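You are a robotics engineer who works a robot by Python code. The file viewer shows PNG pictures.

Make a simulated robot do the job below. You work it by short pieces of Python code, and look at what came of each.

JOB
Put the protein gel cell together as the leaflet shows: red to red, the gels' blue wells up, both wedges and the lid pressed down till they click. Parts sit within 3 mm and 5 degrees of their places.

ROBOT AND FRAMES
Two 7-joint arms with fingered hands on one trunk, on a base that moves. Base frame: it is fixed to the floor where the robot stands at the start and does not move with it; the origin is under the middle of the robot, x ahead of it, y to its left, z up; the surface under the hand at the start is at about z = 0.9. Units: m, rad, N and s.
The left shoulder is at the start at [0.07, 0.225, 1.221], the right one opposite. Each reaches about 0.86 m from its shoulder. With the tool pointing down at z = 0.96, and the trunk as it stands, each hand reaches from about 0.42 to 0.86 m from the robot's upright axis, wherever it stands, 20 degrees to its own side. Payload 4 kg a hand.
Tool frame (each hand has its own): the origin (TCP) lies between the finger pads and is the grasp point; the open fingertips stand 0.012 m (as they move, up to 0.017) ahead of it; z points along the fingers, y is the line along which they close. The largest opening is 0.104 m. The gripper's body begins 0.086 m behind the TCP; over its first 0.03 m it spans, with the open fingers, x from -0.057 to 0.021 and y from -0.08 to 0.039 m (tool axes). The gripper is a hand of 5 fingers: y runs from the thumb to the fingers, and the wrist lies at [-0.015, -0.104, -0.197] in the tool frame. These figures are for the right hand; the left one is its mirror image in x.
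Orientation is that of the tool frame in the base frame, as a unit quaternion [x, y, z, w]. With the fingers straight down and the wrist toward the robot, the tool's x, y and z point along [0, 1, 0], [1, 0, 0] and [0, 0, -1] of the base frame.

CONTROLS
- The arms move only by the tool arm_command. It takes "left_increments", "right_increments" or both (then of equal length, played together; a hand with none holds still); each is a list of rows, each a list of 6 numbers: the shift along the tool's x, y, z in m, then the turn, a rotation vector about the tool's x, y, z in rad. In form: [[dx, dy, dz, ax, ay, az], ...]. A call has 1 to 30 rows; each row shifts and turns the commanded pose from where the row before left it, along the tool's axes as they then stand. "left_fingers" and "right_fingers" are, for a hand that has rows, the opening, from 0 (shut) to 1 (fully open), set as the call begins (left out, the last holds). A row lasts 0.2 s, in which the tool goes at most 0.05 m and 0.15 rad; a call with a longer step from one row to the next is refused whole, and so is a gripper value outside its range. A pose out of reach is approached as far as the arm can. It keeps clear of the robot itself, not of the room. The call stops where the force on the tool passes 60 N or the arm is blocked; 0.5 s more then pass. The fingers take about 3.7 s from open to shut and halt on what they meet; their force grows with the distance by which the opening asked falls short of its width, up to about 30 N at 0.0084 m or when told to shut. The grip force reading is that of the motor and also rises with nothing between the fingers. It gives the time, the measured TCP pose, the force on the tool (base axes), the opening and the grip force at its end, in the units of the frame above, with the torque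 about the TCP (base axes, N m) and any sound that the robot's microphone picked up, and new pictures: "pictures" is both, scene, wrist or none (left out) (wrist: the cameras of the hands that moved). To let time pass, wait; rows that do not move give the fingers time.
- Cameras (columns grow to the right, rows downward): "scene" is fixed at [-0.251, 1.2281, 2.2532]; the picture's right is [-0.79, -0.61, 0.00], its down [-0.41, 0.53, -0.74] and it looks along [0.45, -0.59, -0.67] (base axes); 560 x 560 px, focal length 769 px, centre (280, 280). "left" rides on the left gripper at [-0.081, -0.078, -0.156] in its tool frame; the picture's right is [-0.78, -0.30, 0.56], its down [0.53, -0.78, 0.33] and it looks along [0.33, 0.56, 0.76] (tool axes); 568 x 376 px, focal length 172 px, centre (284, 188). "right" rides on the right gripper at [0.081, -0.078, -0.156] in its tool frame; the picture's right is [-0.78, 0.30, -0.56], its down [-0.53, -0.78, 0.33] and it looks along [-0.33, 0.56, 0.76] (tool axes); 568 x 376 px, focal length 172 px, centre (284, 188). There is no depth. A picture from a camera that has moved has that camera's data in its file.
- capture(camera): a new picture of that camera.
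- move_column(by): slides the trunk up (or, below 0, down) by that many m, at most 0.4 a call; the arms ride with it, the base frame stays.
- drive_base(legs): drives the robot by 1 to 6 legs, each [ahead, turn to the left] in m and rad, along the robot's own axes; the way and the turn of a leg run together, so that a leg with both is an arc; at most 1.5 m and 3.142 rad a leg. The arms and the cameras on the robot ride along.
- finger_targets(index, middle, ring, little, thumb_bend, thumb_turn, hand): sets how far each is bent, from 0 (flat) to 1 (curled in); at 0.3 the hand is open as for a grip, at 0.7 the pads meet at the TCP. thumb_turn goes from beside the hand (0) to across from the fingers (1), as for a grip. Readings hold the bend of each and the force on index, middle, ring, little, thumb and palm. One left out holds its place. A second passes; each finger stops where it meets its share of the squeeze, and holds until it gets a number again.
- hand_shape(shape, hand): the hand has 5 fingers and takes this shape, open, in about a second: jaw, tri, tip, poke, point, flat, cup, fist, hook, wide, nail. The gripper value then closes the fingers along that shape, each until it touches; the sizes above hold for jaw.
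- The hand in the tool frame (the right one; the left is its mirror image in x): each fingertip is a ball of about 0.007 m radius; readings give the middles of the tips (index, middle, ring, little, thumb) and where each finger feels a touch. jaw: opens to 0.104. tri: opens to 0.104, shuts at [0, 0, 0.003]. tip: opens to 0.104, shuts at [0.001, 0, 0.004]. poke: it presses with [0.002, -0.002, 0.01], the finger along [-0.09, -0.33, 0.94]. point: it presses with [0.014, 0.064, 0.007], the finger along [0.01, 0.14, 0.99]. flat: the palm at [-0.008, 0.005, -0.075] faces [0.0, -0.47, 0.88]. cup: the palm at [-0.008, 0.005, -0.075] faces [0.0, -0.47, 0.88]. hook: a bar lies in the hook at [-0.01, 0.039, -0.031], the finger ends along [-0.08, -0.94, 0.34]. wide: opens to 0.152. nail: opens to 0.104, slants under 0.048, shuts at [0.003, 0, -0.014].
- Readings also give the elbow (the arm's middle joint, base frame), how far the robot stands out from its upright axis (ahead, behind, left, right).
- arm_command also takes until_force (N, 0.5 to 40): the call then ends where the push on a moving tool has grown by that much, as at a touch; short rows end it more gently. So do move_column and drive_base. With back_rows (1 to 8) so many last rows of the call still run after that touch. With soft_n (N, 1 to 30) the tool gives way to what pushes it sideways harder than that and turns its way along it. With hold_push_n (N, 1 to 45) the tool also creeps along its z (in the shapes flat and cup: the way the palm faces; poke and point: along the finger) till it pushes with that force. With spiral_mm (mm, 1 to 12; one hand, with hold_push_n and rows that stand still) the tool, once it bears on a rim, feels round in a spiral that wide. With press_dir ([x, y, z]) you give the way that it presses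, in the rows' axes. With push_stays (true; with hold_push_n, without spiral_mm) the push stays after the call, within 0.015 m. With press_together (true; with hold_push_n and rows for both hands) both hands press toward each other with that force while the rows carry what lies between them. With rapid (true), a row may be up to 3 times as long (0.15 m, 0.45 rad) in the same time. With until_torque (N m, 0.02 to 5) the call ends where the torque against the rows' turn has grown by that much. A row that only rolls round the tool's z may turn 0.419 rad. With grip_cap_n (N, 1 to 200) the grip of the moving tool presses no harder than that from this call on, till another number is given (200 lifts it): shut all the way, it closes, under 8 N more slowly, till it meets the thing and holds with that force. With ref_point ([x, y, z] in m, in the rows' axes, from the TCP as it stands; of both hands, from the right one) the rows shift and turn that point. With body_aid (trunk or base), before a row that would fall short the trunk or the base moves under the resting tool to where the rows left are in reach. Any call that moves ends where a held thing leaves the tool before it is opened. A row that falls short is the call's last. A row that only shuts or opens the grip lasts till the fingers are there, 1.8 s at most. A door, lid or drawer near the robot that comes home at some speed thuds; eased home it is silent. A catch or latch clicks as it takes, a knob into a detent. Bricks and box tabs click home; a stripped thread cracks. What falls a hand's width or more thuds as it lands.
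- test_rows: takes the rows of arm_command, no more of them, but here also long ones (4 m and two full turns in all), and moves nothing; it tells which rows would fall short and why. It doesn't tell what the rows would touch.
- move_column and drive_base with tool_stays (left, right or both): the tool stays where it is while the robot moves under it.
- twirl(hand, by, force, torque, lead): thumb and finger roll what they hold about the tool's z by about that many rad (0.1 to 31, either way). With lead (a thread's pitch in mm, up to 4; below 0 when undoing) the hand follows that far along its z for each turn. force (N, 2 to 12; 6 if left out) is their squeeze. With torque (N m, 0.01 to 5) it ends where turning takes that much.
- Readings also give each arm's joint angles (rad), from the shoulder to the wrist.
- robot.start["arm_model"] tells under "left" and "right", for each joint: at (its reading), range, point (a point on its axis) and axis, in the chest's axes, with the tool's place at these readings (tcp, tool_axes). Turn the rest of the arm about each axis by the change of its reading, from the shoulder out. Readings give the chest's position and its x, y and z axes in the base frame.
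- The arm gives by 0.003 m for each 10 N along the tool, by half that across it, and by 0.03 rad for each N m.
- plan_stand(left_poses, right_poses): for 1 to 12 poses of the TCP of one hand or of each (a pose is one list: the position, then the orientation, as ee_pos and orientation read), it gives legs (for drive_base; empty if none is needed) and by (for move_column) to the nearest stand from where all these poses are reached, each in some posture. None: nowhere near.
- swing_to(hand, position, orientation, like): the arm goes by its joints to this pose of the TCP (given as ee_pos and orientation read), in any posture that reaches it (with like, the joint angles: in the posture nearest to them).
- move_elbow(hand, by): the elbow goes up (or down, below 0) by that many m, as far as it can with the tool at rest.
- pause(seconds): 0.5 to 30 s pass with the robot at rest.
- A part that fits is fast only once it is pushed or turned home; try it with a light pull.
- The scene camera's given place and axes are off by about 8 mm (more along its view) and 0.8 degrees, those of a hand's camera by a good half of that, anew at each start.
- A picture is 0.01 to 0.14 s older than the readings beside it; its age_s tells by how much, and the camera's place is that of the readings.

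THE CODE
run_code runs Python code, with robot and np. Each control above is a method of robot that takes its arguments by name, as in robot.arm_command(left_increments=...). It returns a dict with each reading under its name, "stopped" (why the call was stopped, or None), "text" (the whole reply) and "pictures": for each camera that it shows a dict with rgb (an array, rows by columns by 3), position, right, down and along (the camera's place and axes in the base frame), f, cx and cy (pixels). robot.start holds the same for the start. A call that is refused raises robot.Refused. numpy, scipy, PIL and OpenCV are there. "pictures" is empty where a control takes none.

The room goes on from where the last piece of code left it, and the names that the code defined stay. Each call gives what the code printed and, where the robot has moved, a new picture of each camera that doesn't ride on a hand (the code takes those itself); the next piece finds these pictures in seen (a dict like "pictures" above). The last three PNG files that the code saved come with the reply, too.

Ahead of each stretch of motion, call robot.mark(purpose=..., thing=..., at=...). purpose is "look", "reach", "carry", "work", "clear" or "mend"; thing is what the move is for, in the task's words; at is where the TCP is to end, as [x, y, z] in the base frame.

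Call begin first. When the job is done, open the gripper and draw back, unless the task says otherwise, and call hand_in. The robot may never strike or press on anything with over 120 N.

Request:
begin()

```text
The code runs in /workdir/runs/start0.
time_s: 0.0
left_ee_pos: [0.3312, 0.3854, 1.2332]
left_orientation: [0.707, 0.707, 0.0, 0.0]
left_force: [0.3, -0.1, -0.5]
left_moment: [0.0, 0.0, -0.03]
left_gripper_width: 0.1038
left_gripper_force: 0.0
left_shape: jaw
left_bend: [0.3, 0.3, 0.3, 0.3, 0.3, 0.97]
left_finger forces: [0.1, 0.0, 0.1, 0.0, 0.0, 0.0]
left_fingertips: [[-0.0059, 0.0584, 0.0028], [0.0116, 0.0587, 0.0041], [0.0283, 0.0598, 0.0009], [0.0432, 0.058, -0.0189], [0.0001, -0.0585, 0.0019]]
left_joint angles: [0.939, 2.07, -0.323, 2.246, 1.958, -1.286, 0.464]
left_elbow: [-0.0398, 0.5171, 1.3278]
right_ee_pos: [0.6085, -0.0443, 1.2315]
right_orientation: [0.708, 0.706, 0.0, 0.0]
right_force: [-0.1, -0.2, 0.2]
right_moment: [0.01, 0.02, -0.02]
right_gripper_width: 0.104
right_gripper_force: 0.1
right_shape: jaw
right_bend: [0.3, 0.3, 0.3, 0.3, 0.3, 0.97]
right_finger forces: [0.1, 0.0, 0.0, 0.0, 0.0, 0.1]
right_fingertips: [[0.0062, 0.0576, 0.0025], [-0.0111, 0.0585, 0.0034], [-0.028, 0.0594, 0.0005], [-0.0429, 0.0577, -0.0189], [-0.0006, -0.0592, 0.0023]]
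right_joint angles: [1.892, 0.349, -1.381, 1.433, -1.883, 1.6, -2.093]
right_elbow: [0.3688, -0.321, 1.326]
trunk travel left (down, up): [-0.716, 0.224]
robot x, y, heading: [-0.0002, -0.0004, 0.0]
stands out: [0.685, 0.27, 0.596, 0.391]
chest position: [-0.0007, -0.0001, 1.2211]
chest axes: [[1.0, 0.0, -0.0001], [0.0, 1.0, -0.0002], [0.0001, 0.0002, 1.0]]
at 0 s; pictures: scene
```

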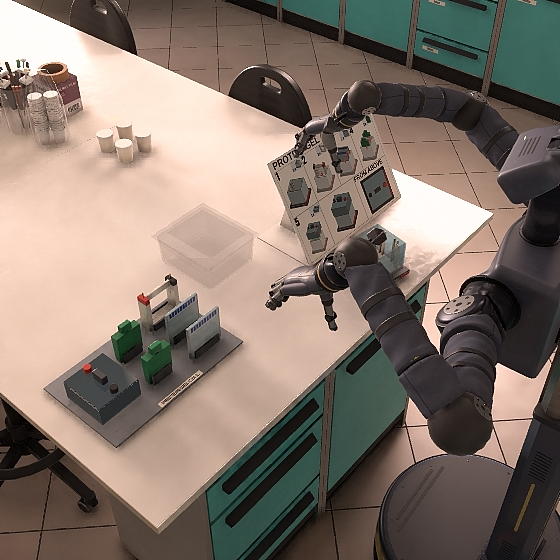

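```python
from PIL import Image
import os
print(robot.start.keys())
print(robot.start['arm_model'])
P={}
for c in ['scene','left','right']:
    r=robot.capture(camera=c)
    p=r['pictures'][c]; P[c]=p
    print(c,{k:v for k,v in p.items() if k!='rgb'})
    im=Image.fromarray(p['rgb']); im=im.resize((im.width*2,im.height*2),Image.LANCZOS); im.save(f'{c}0.png')
```

```text
dict_keys(['stopped', 'text', 'time_s', 'left_ee_pos', 'left_orientation', 'left_force', 'left_moment', 'left_gripper_width', 'left_gripper_force', 'left_shape', 'left_bend', 'left_finger forces', 'left_fingertips', 'left_joint angles', 'left_elbow', 'right_ee_pos', 'right_orientation', 'right_force', 'right_moment', 'right_gripper_width', 'right_gripper_force', 'right_shape', 'right_bend', 'right_finger forces', 'right_fingertips', 'right_joint angles', 'right_elbow', 'trunk travel left (down, up)', 'robot x, y, heading', 'stands out', 'chest position', 'chest axes', 'pictures', 'arm_model'])
{'left': {'at': [0.93934, 2.07066, -0.32271, 2.24537, 1.95861, -1.28683, 0.46373], 'range': [[-1.15192, 2.96706], [-0.40143, 2.56563], [-2.56563, 2.56563], [0.03491, 2.51327], [-2.86234, 2.86234], [-2.00713, 2.00713], [-3.00197, 3.00197]], 'point': [[0.0698, 0.1548, 0.0001], [0.0698, 0.2248, 0.0001], [0.0315, 0.3117, 0.0281], [-0.0422, 0.5175, 0.1055], [0.0463, 0.4905, 0.1465], [0.2264, 0.3999, 0.2082], [0.2595, 0.3999, 0.1643]], 'axis': [[0.0, -1.0, -0.0002], [0.5903, -0.0001, 0.8072], [0.3869, -0.8776, -0.283], [0.4847, 0.4546, -0.7472], [-0.8542, 0.4296, -0.2928], [-0.3572, -0.8942, -0.2697], [-0.6019, -0.0004, 0.7986]], 'slides': [False, False, False, False, False, False, False], 'tcp': [0.3309, 0.385, 0.011], 'tool_axes': [[0.0, 1.0, 0.0005], [1.0, 0.0, 0.0001], [0.0001, 0.0005, -1.0]]}, 'right': {'at': [1.89159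, 0.34941, -1.38056, 1.43292, -1.88304, 1.59994, -2.09178], 'range': [[-1.15192, 2.96706], [-0.40143, 2.56563], [-2.56563, 2.56563], [0.03491, 2.51327], [-2.86234, 2.86234], [-2.00713, 2.00713], [-3.00197, 3.00197]], 'point': [[0.0698, -0.1552, 0.0001], [0.0698, -0.2252, 0.0], [0.1581, -0.2591, 0.0294], [0.3692, -0.3197, 0.1035], [0.4238, -0.2431, 0.1407], [0.5038, -0.0603, 0.2089], [0.537, -0.0603, 0.165]], 'axis': [[0.0, -1.0, -0.0002], [0.3154, 0.0001, -0.949], [0.8916, -0.3424, 0.2963], [-0.3711, -0.1777, 0.9114], [0.3795, 0.8668, 0.3235], [-0.6926, 0.498, -0.5219], [0.6021, 0.0007, -0.7984]], 'slides': [False, False, False, False, False, False, False], 'tcp': [0.6084, -0.0452, 0.0117], 'tool_axes': [[-0.0002, 1.0, 0.0008], [1.0, 0.0002, 0.0004], [0.0004, 0.0008, -1.0]]}}
scene {'position': array([-0.251 ,  1.2281,  2.2532]), 'right': array([-0.792 , -0.6106,  0.    ]), 'down': array([-0.4078,  0.5289, -0.7443]), 'along': array([ 0.4544, -0.5894, -0.6679]), 'f': 769.3, 'cx': 280.0, 'cy': 280.0, 'age_s': 0.043}
left {'position': array([0.2532, 0.3043, 1.3869]), 'right': array([-0.2965, -0.7761, -0.5566]), 'down': array([-0.7767,  0.5352, -0.3323]), 'along': array([ 0.5558,  0.3337, -0.7615]), 'f': 172.0, 'cx': 284.0, 'cy': 188.0, 'age_s': 0.035}
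right {'position': array([0.5285, 0.0363, 1.3893]), 'right': array([ 0.2968, -0.7767,  0.5557]), 'down': array([-0.7769, -0.5346, -0.3325]), 'along': array([ 0.5554, -0.333 , -0.762 ]), 'f': 172.0, 'cx': 284.0, 'cy': 188.0, 'age_s': 0.028}
at 0 s; pictures: scene0.png, left0.png, right0.png
```

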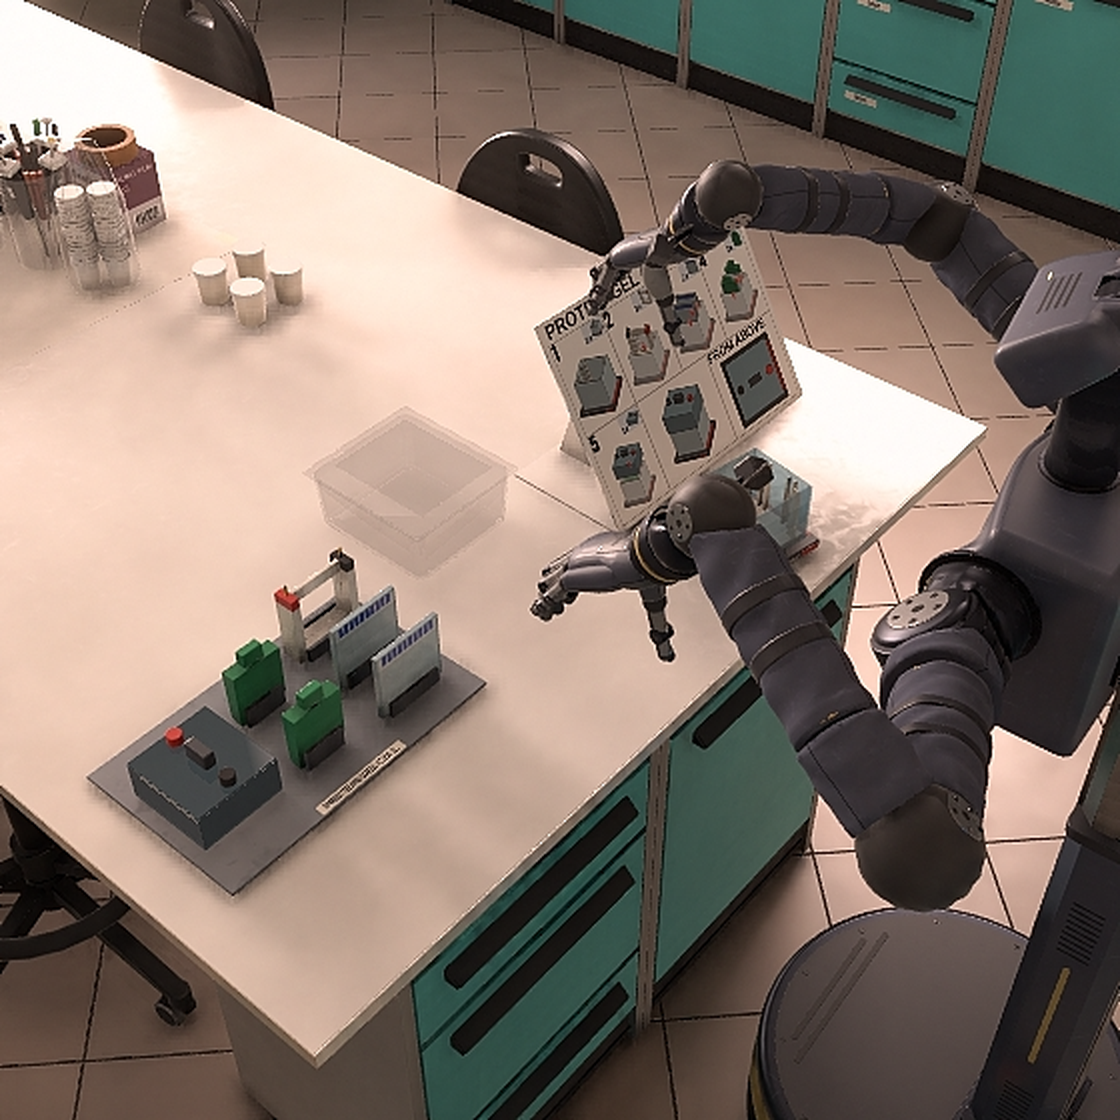

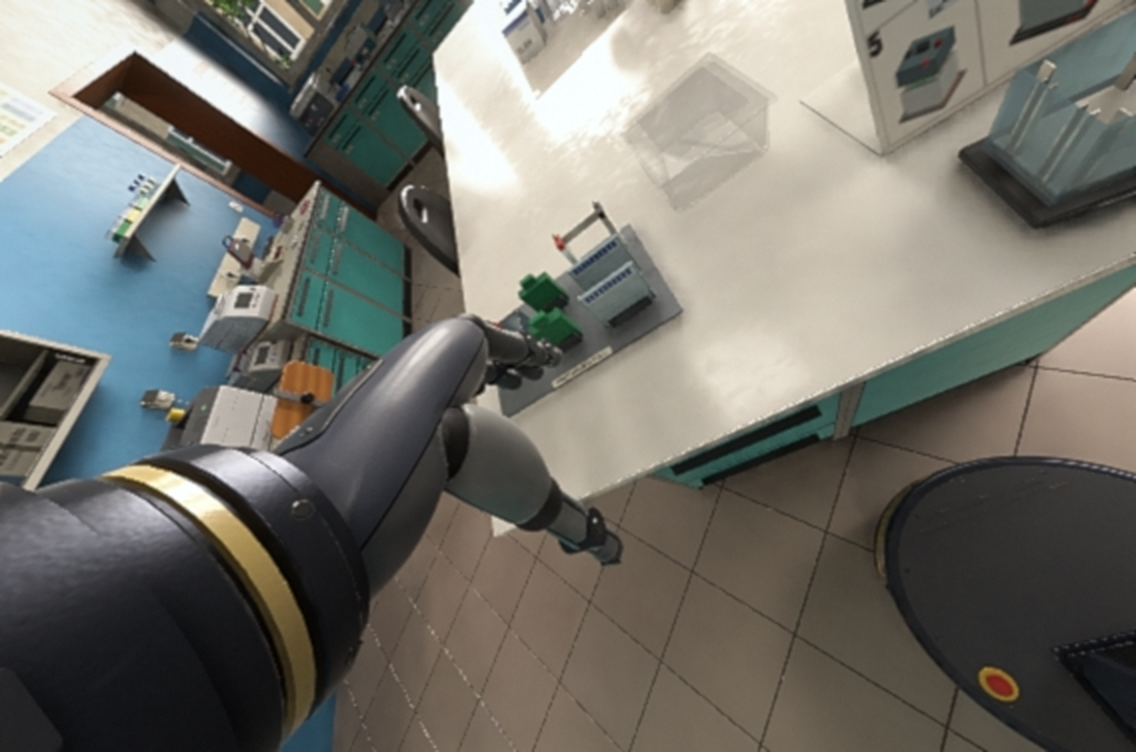

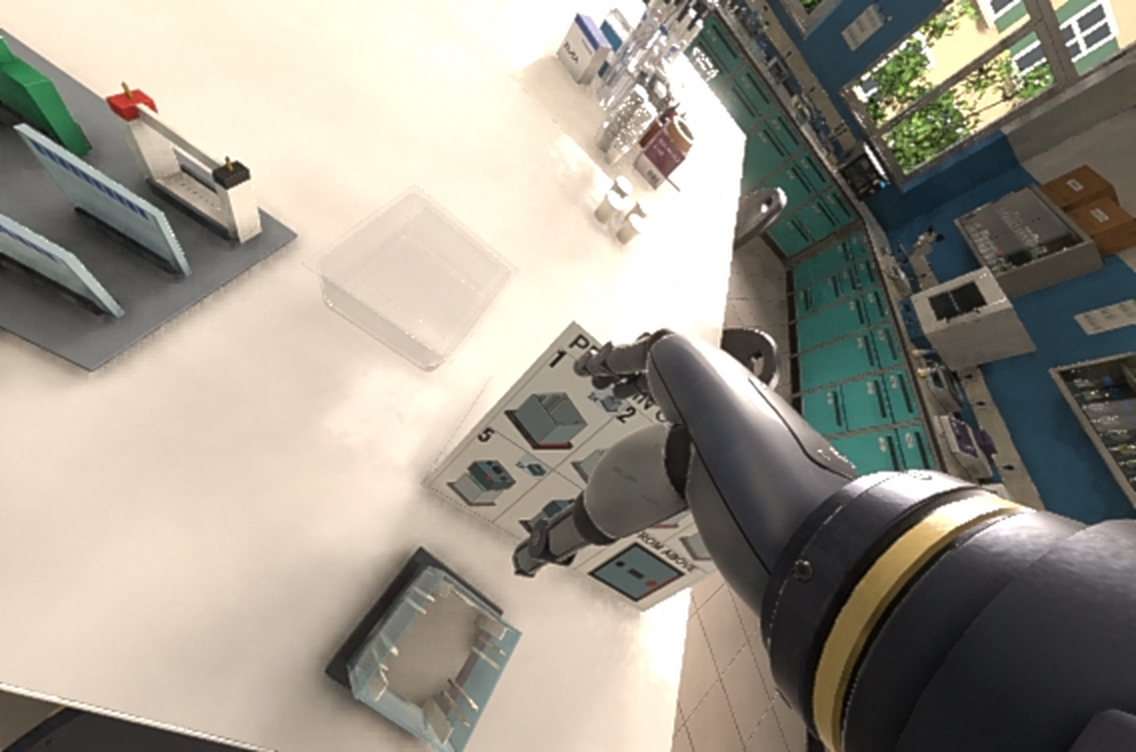

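```python
def crop(p,box,s,name):
    im=Image.fromarray(p['rgb'] if isinstance(p,dict) else p).crop(box); im=im.resize((int(im.width*s),int(im.height*s)),Image.BICUBIC); im.save(name); return im
def avg(c,n=8):
    ps=[robot.capture(camera=c)['pictures'][c] for i in range(n)]
    p=dict(ps[0]); p['rgb']=np.mean([q['rgb'].astype(float) for q in ps],0).round().astype(np.uint8); 
    return p
S0=avg('scene'); L0=avg('left'); R0=avg('right')
print(np.abs(S0['rgb'].astype(float)-P['scene']['rgb']).mean())
crop(S0,(255,105,425,295),6,'a.png')
crop(S0,(35,260,255,455),5,'b.png')
crop(R0,(150,150,370,376),5,'c.png')
```

```text
0.6030463435374149
at 0 s; pictures: a.png, b.png, c.png
```

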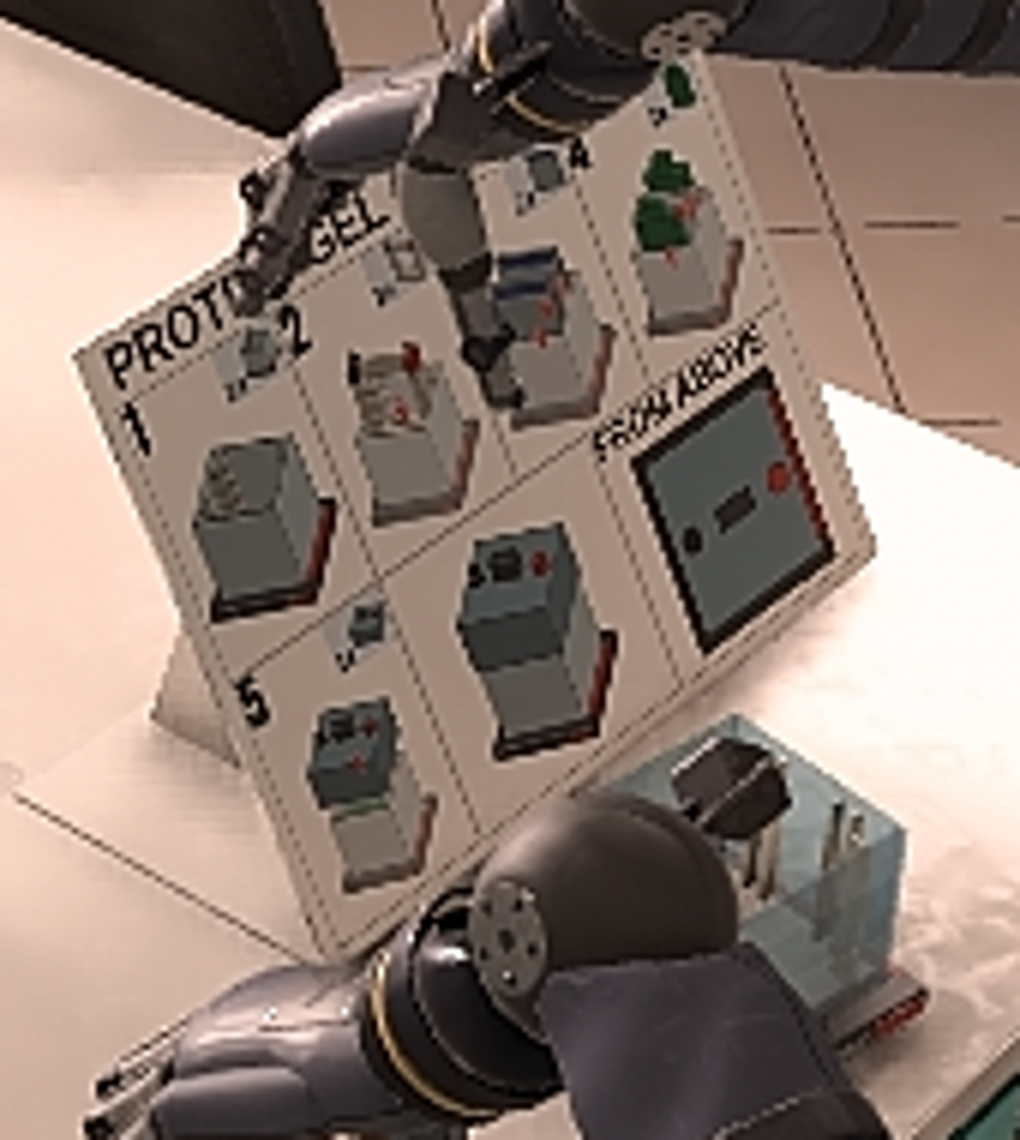

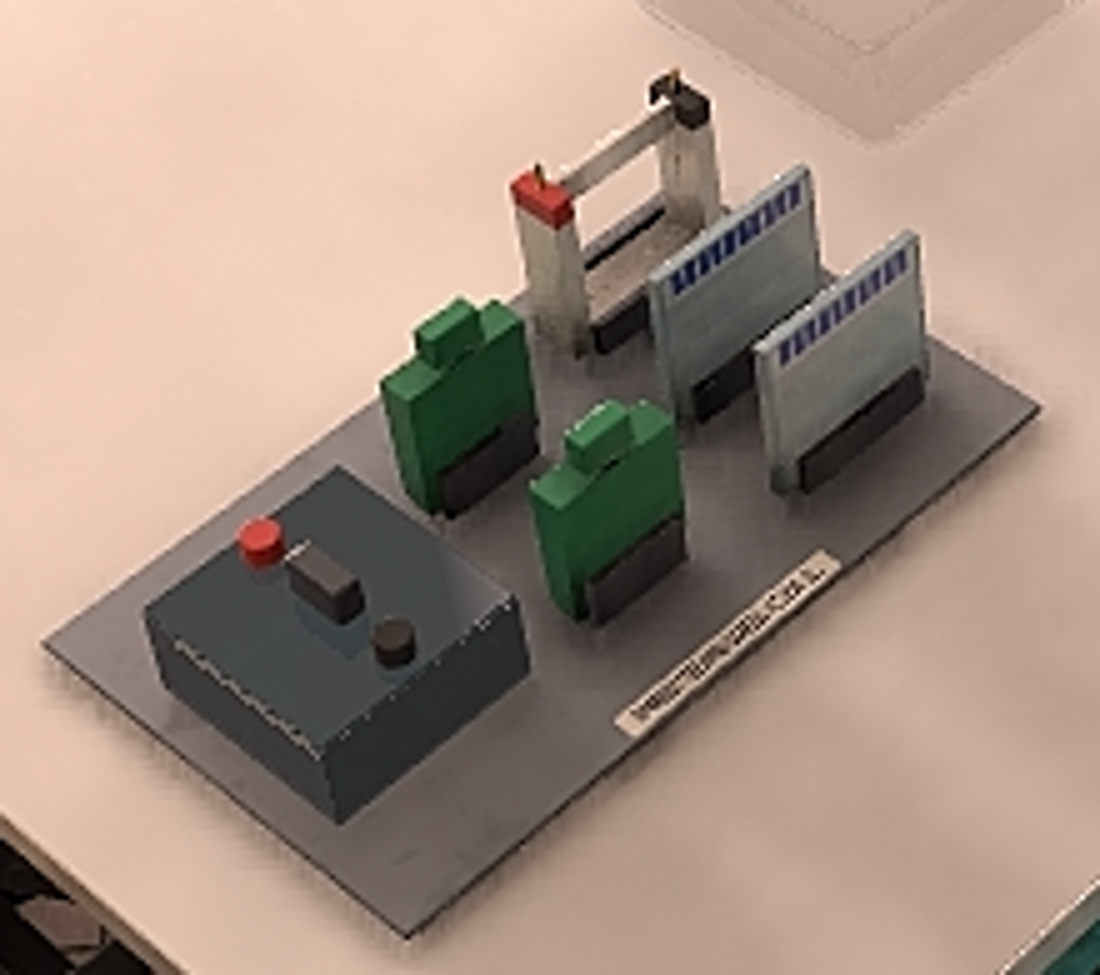

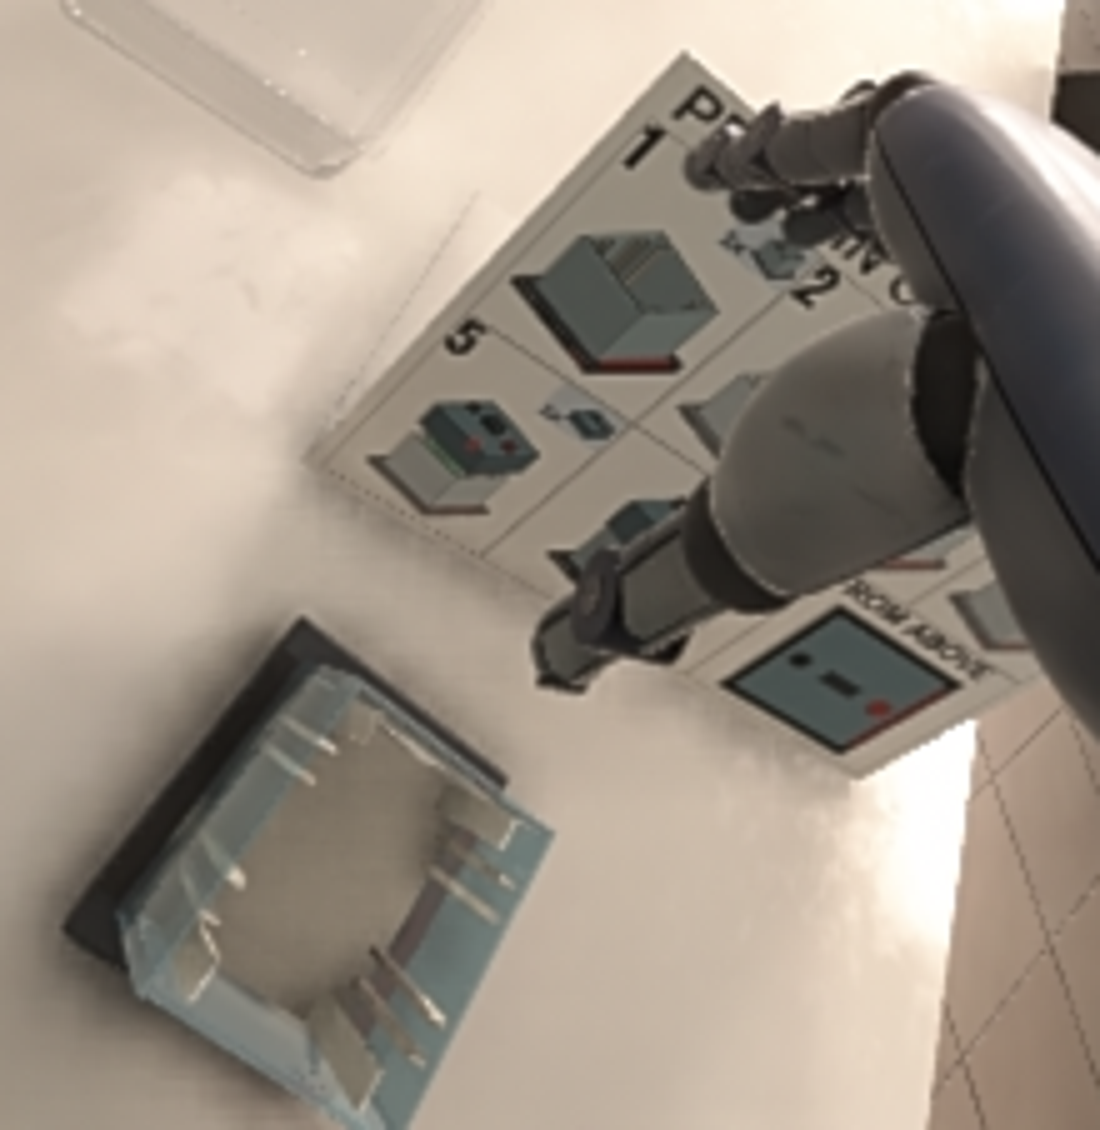

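```python
import cv2
from scipy.spatial.transform import Rotation as Rot
def ray(p,u,v):
    d=np.array(p['along'])+np.array(p['right'])*(u-p['cx'])/p['f']+np.array(p['down'])*(v-p['cy'])/p['f']
    return np.array(p['position']),d/np.linalg.norm(d)
def onz(p,u,v,z):
    o,d=ray(p,u,v); return o+d*(z-o[2])/d[2]
def proj(p,X):
    X=np.asarray(X,float)-np.array(p['position']); z=X@np.array(p['along'])
    return np.stack([p['cx']+p['f']*(X@np.array(p['right']))/z,p['cy']+p['f']*(X@np.array(p['down']))/z],-1)
def tri(obs):
    A=np.zeros((3,3));b=np.zeros(3)
    for p,u,v in obs:
        o,d=ray(p,u,v);M=np.eye(3)-np.outer(d,d);A+=M;b+=M@o
    X=np.linalg.solve(A,b)
    return X,[np.round(proj(p,X)-[u,v],1).tolist() for p,u,v in obs]
def top(p,z,x0,x1,y0,y1,res=0.001,name=None,grid=0.05):
    # up = +x, right = -y
    xs=np.arange(x1,x0,-res); ys=np.arange(y1,y0,-res)
    X,Y=np.meshgrid(xs,ys,indexing='ij')
    uv=proj(p,np.stack([X,Y,np.full_like(X,z)],-1)).astype(np.float32)-0.5
    im=cv2.remap(p['rgb'],uv[...,0],uv[...,1],cv2.INTER_CUBIC)
    if grid:
        ov=im.copy()
        for x in np.arange(np.ceil(x0/grid)*grid,x1,grid):
            r=int(round((x1-x)/res)); cv2.line(ov,(0,r),(im.shape[1],r),(0,255,255),1); cv2.putText(im,f'{x:.2f}',(2,r-2),0,0.4,(255,0,0),1);cv2.putText(ov,f'{x:.2f}',(2,r-2),0,0.4,(255,0,0),1)
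        for y in np.arange(np.ceil(y0/grid)*grid,y1,grid):
            c=int(round((y1-y)/res)); cv2.line(ov,(c,0),(c,im.shape[0]),(0,255,255),1); cv2.putText(im,f'{y:.2f}',(c+2,12),0,0.4,(255,0,0),1);cv2.putText(ov,f'{y:.2f}',(c+2,12),0,0.4,(255,0,0),1)
        im=cv2.addWeighted(im,0.75,ov,0.25,0)
    if name: Image.fromarray(im).save(name)
    return im
top(S0,0.9,0.25,1.05,-0.45,0.85,name='a.png');top(R0,0.9,0.25,1.05,-0.45,0.85,name='b.png');top(L0,0.9,0.25,1.05,-0.45,0.85,name='c.png');
```

```text
at 0 s; pictures: a.png, b.png, c.png
```

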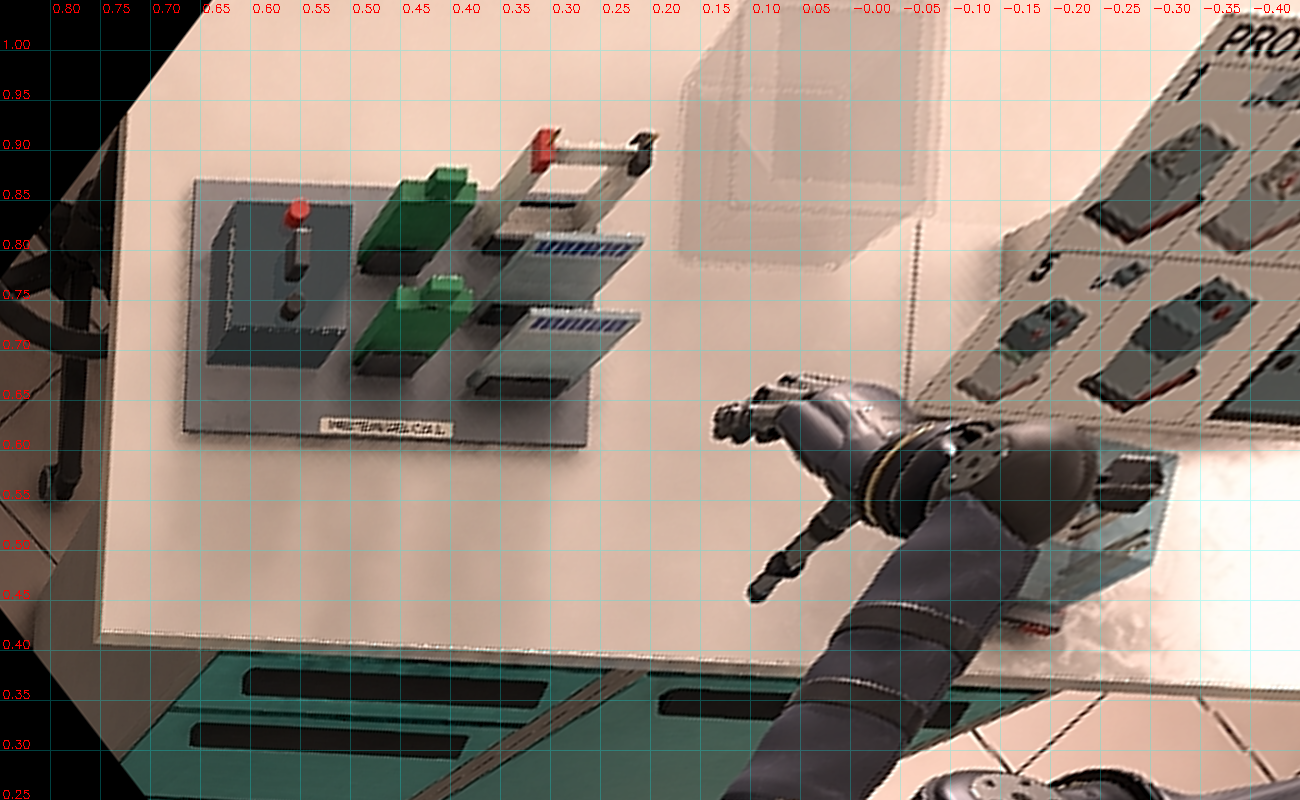

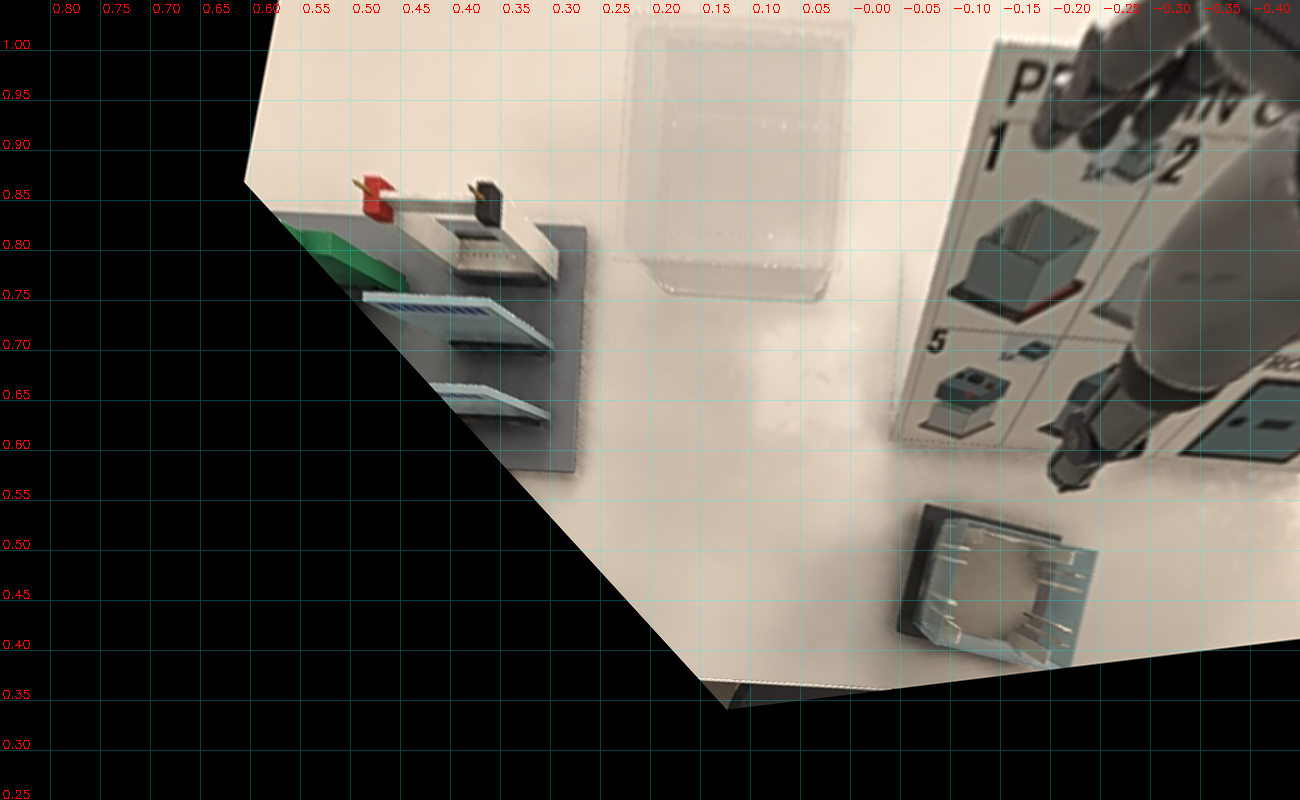

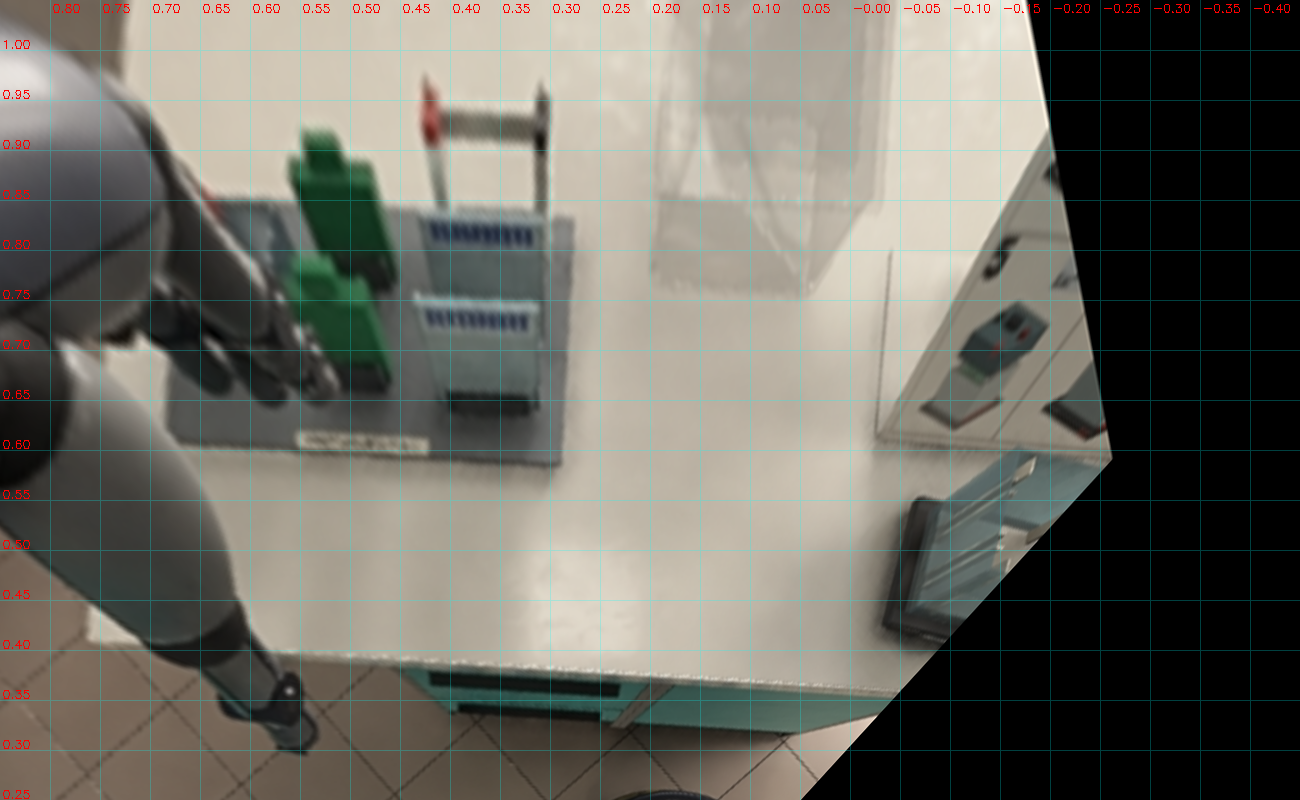

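```python
from PIL import ImageDraw
def cropg(p,box,s,name,step=10,pts=None,lines=None,gain=1.0,gamma=1.0):
    a=p['rgb'].astype(float)/255
    a=(np.clip(a*gain,0,1)**gamma*255).astype(np.uint8)
    im=Image.fromarray(a).crop(box); im=im.resize((int(im.width*s),int(im.height*s)),Image.BICUBIC)
    d=ImageDraw.Draw(im,'RGBA')
    for u in range(int(np.ceil(box[0]/step))*step,box[2],step):
        x=(u-box[0])*s; d.line([(x,0),(x,8)],fill=(255,0,0,255)); d.text((x+2,8),str(u),fill=(255,0,0,255))
        for v in range(int(np.ceil(box[1]/step))*step,box[3],step):
            y=(v-box[1])*s; d.point((x,y),fill=(0,255,255,255))
    for v in range(int(np.ceil(box[1]/step))*step,box[3],step):
        y=(v-box[1])*s; d.line([(0,y),(8,y)],fill=(255,0,0,255)); d.text((10,y-4),str(v),fill=(255,0,0,255))
    if pts is not None:
        for u,v in pts:
            x=(u-box[0])*s;y=(v-box[1])*s; d.ellipse([x-3,y-3,x+3,y+3],outline=(255,0,255,255))
    if lines is not None:
        for L in lines:
            (u,v),(u2,v2)=L[:2]; col=L[2] if len(L)>2 else (255,255,0,170)
            d.line([((u-box[0])*s,(v-box[1])*s),((u2-box[0])*s,(v2-box[1])*s)],fill=col)
    if name: im.save(name)
    return im
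cropg(S0,(130,265,250,375),10,'a.png');cropg(R0,(0,30,160,190),7,'b.png');cropg(L0,(240,90,350,215),9,'c.png');
```

```text
at 0 s; pictures: a.png, b.png, c.png
```

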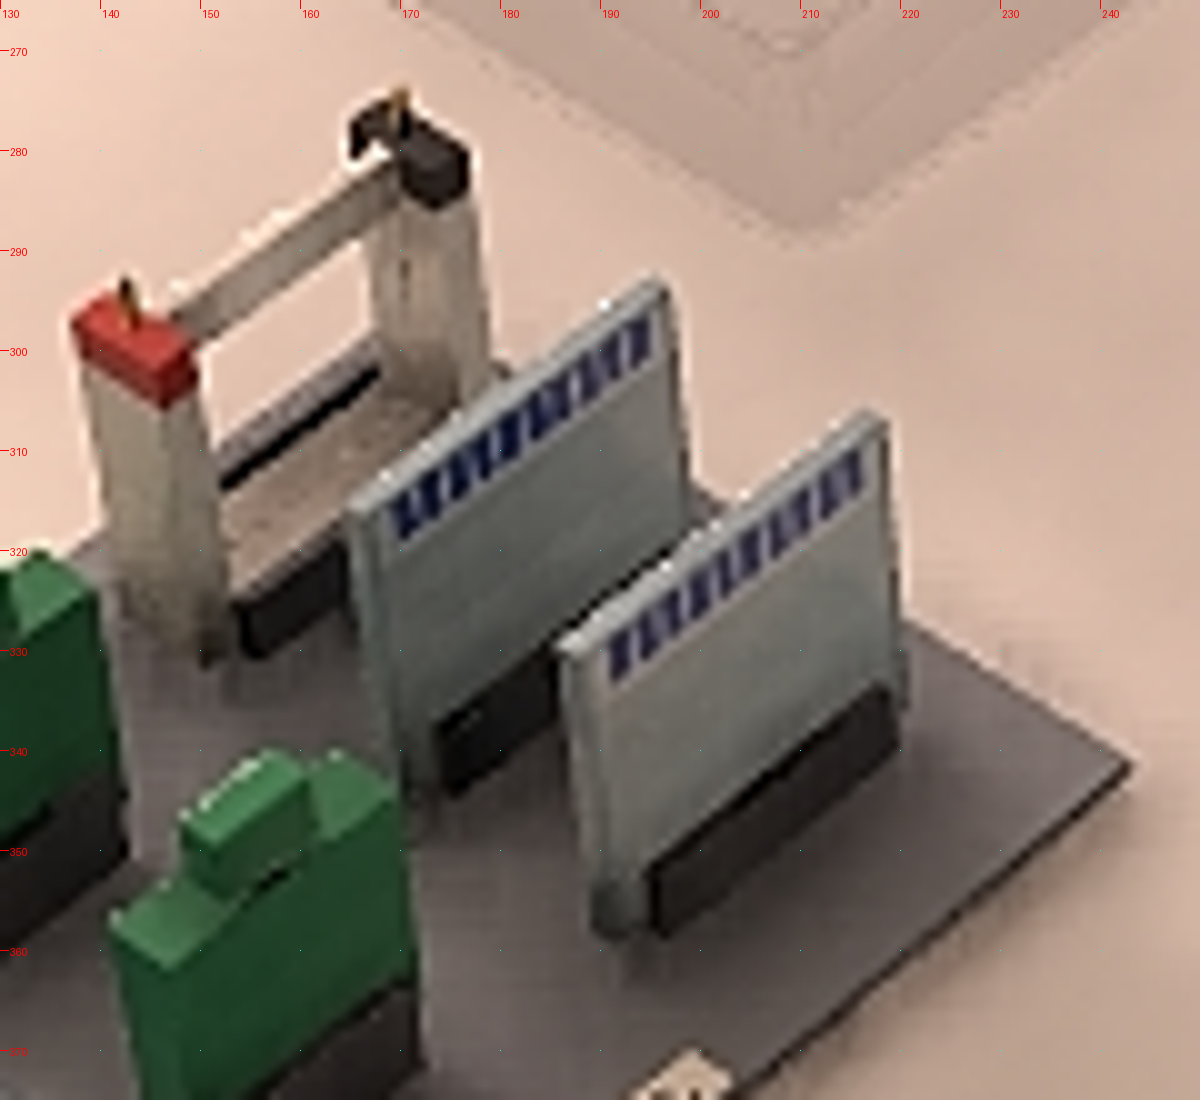

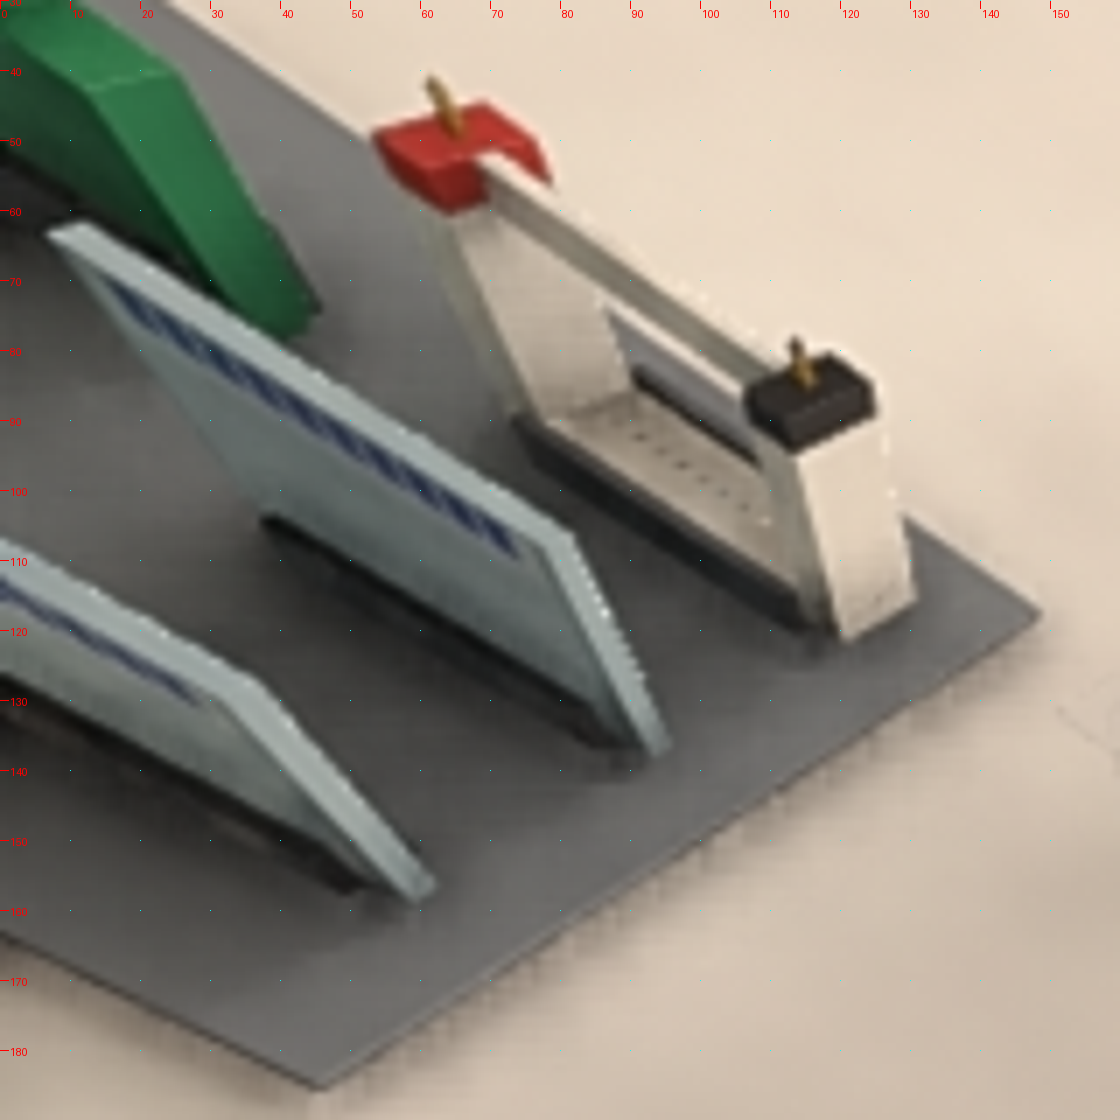

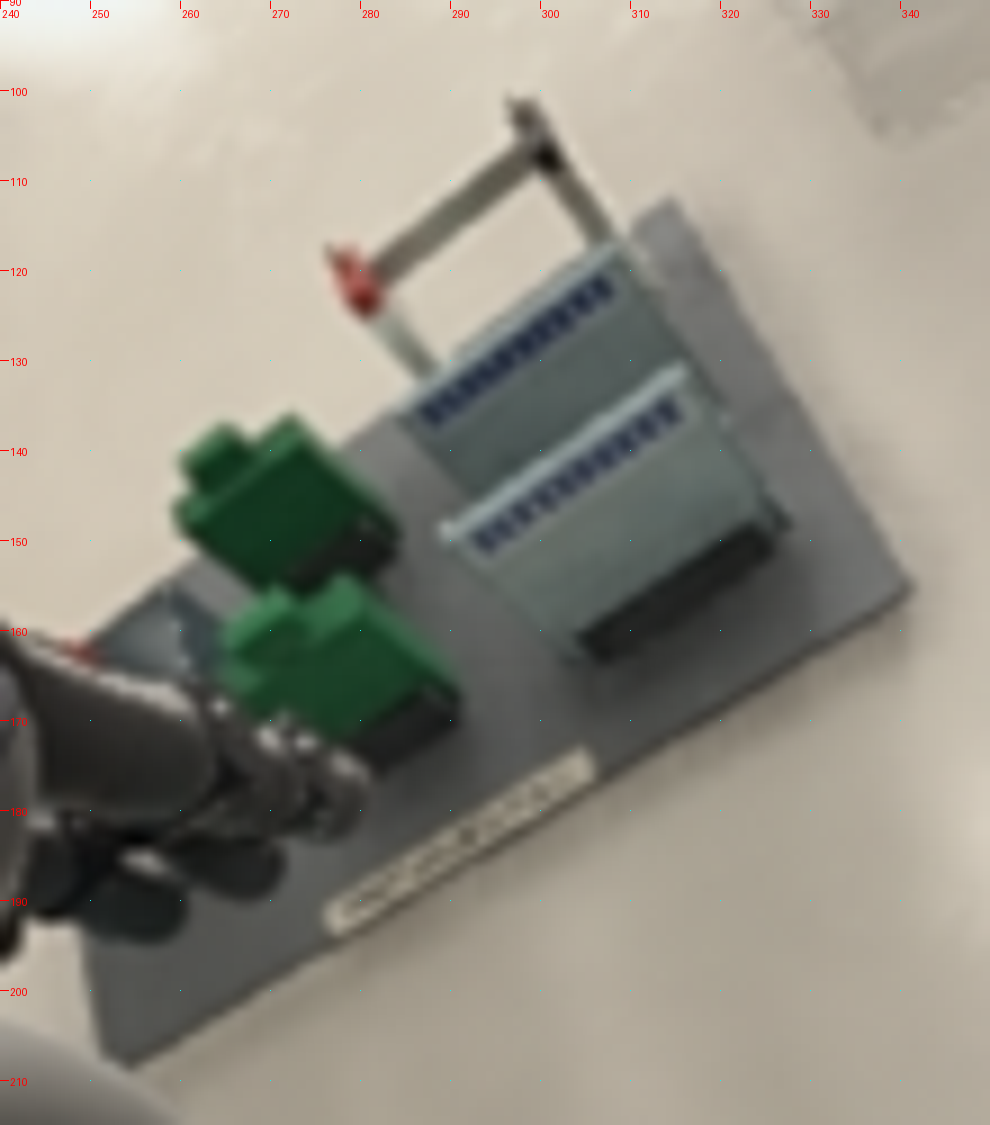

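```python
from scipy.optimize import least_squares
S0['cam']='scene';L0['cam']='left';R0['cam']='right'
V={'S0':S0,'L0':L0,'R0':R0}
OBS={
'trayNR':{'S0':(243.3,341.0),'R0':(45.5,185.0),'L0':(341.5,155.0)},
'trayFR':{'S0':(180,300.3),'R0':(149,117.5),'L0':(314.5,111.7)},
'pinR':{'S0':(142.6,293),'R0':(61.5,41.3),'L0':(276.5,117.3)},
'pinB':{'S0':(169.9,274),'R0':(113.5,78.5),'L0':(296.6,101)},
'g1R':{'S0':(217.8,306.6),'R0':(36,128),'L0':(315.8,131)},
'g1L':{'S0':(186.7,329.8),'L0':(289.3,148.8)},
'g2R':{'S0':(196,293),'R0':(80,106.5),'L0':(308.3,117)},
'g2L':{'S0':(165.5,315.8),'R0':(9.5,62.5)},
'trayNL':{'S0':(116.5,447.2),'L0':(253,209)},
'leafBL':{'S0':(309.5,264.5),'R0':(211,242),'L0':(442,76.5)},
'baseFL':{'R0':(210.5,273),'L0':(479.5,76)},
'baseNL':{'R0':(163,336.5),'L0':(519,111.5)},
}
CAL={c:np.zeros(6) for c in ['scene','left','right']}
def corr(p,d=None):
    d=CAL[p['cam']] if d is None else d
    Rm=np.stack([p['right'],p['down'],p['along']],1)
    U,_,Vt=np.linalg.svd(Rm);Rm=U@Vt
    q=dict(p); q['position']=np.array(p['position'])+Rm@d[:3]
    R2=Rm@Rot.from_rotvec(d[3:]).as_matrix()
    q['right'],q['down'],q['along']=R2.T
    return q
def BA(OBS,extra=None,sig=0.5,verbose=True):
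    names=list(OBS); cams=['scene','left','right']
    X0=[tri([(corr(V[k]),*uv) for k,uv in OBS[n].items()])[0] for n in names]
    x0=np.concatenate([CAL[c] for c in cams]+X0)
    pr={'scene':np.array([.006,.006,.012,.008,.008,.008]),'left':np.array([.003,.003,.005,.005,.005,.005])};pr['right']=pr['left']
    def f(x):
        C={c:x[6*i:6*i+6] for i,c in enumerate(cams)}; X=dict(zip(names,x[18:].reshape(-1,3)))
        W={k:corr(v,C[v['cam']]) for k,v in V.items()}
        r=[C[c]/pr[c] for c in cams]
        for n in names:
            for k,uv in OBS[n].items(): r.append((proj(W[k],X[n])-uv)/sig)
        if extra: r+=extra(X,W)
        return np.concatenate(r)
    s=least_squares(f,x0,loss='soft_l1',f_scale=2)
    cov=np.linalg.inv(s.jac.T@s.jac); sd=np.sqrt(np.diag(cov))
    C={c:s.x[6*i:6*i+6] for i,c in enumerate(cams)}; X=dict(zip(names,s.x[18:].reshape(-1,3)))
    if verbose:
        for i,c in enumerate(cams): print(c,C[c].round(4),sd[6*i:6*i+6].round(4))
        for i,n in enumerate(names): print(n,X[n].round(4),sd[18+3*i:21+3*i].round(4),{k:(proj(corr(V[k],C[V[k]['cam']]),X[n])-uv).round(1).tolist() for k,uv in OBS[n].items()})
    return C,X
C,X=BA(OBS)
AM=robot.start['arm_model']
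def fk(h,q):
    m=AM[h]; R=np.eye(3); t=np.zeros(3); pts=[];axs=[]
    for i in range(7):
        p=R@np.array(m['point'][i])+t; a=R@np.array(m['axis'][i]); a/=np.linalg.norm(a); pts.append(p);axs.append(a)
        Ri=Rot.from_rotvec(a*(q[i]-m['at'][i])).as_matrix()
        R=Ri@R; t=Ri@(t-p)+p
    return R@np.array(m['tcp'])+t, R@np.array(m['tool_axes']).T, np.array(pts),np.array(axs)
print(fk('left',np.zeros(7)))
```

```text
scene [ 0.001   0.0048 -0.0032 -0.0083  0.0032  0.0099] [0.0055 0.0061 0.011  0.0036 0.0033 0.0059]
left [ 0.0025 -0.0013 -0.0044 -0.0018  0.006  -0.005 ] [0.0029 0.0027 0.0037 0.0044 0.0049 0.0046]
right [-0.0013 -0.0026 -0.0013 -0.0001 -0.0038  0.0076] [0.0028 0.0029 0.0039 0.0044 0.0051 0.0052]
trayNR [0.5811 0.2831 0.9042] [0.0041 0.0032 0.0063] {'S0': [0.1, -0.1], 'R0': [0.1, -0.0], 'L0': [-0.2, 0.2]}
trayFR [0.8215 0.2684 0.9025] [0.0067 0.0039 0.0075] {'S0': [-6.2, -3.8], 'R0': [-0.7, 1.3], 'L0': [0.9, 0.4]}
pinR [0.7899 0.3897 1.0227] [0.0051 0.0035 0.0053] {'S0': [0.5, 0.5], 'R0': [0.2, -0.3], 'L0': [-0.3, -0.1]}
pinB [0.7858 0.3025 1.0218] [0.0051 0.0033 0.0054] {'S0': [0.2, 0.4], 'R0': [0.1, -0.2], 'L0': [-0.0, -0.2]}
g1R [0.6379 0.3039 1.002 ] [0.0041 0.0031 0.0054] {'S0': [-0.5, -0.0], 'R0': [-0.1, 0.2], 'L0': [0.4, -0.3]}
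g1L [0.645  0.4017 1.0019] [0.0045 0.0036 0.0056] {'S0': [-0.1, -0.2], 'L0': [0.1, 0.3]}
g2R [0.7069 0.3003 1.0033] [0.0046 0.0032 0.0054] {'S0': [0.0, 0.1], 'R0': [0.0, -0.1], 'L0': [0.0, -0.1]}
g2L [0.7109 0.3998 1.0042] [0.0046 0.0035 0.0054] {'S0': [0.2, 0.2], 'R0': [0.1, -0.2]}
trayNL [0.6089 0.6756 0.8937] [0.0047 0.005  0.0063] {'S0': [-0.0, -0.0], 'L0': [0.0, 0.0]}
leafBL [ 0.6104 -0.0327  0.9092] [0.0045 0.0043 0.0076] {'S0': [0.6, 0.3], 'R0': [0.1, -0.0], 'L0': [-0.5, -0.3]}
baseFL [ 0.5467 -0.0678  0.9107] [0.004  0.0046 0.0077] {'R0': [0.2, 0.5], 'L0': [-0.4, -0.1]}
baseNL [ 0.4226 -0.0382  0.9134] [0.0035 0.0042 0.0073] {'R0': [-0.3, -0.5], 'L0': [0.4, 0.0]}
(array([ 0.03456173,  0.20989628, -0.86035425]), array([[-1.56873313e-04,  7.98710315e-01, -6.01715804e-01],
       [ 1.00000009e+00,  2.42750316e-04,  6.14475549e-05],
       [ 1.95115410e-04, -6.01715700e-01, -7.98710428e-01]]), array([[ 6.98000000e-02,  1.54800000e-01,  1.00000000e-04],
       [ 6.97886996e-02,  2.24799999e-01,  1.05735507e-04],
       [ 6.97766220e-02,  2.24795157e-01, -9.89018391e-02],
       [ 8.97704484e-02,  2.24823519e-01, -3.29935032e-01],
       [ 6.97607016e-02,  2.24846026e-01, -4.29141178e-01],
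       [ 6.97612844e-02,  2.24850495e-01, -6.39975853e-01],
       [ 6.97865349e-02,  2.24846186e-01, -6.94956025e-01]]), array([[ 0.00000000e+00, -9.99999980e-01, -1.99999996e-04],
       [ 9.99999997e-01,  6.14321292e-05,  3.53697570e-05],
       [ 1.86951879e-06, -1.47443582e-04,  9.99999989e-01],
       [ 1.24372203e-04, -9.99999985e-01, -1.16371723e-04],
       [-1.37514551e-04, -1.61972273e-04,  9.99999977e-01],
       [ 1.08980779e-04, -9.99999969e-01, -2.21881206e-04],
       [-1.13492521e-04, -1.95833174e-04,  9.99999974e-01]]))
at 0 s; pictures: none, as the robot has not moved
```

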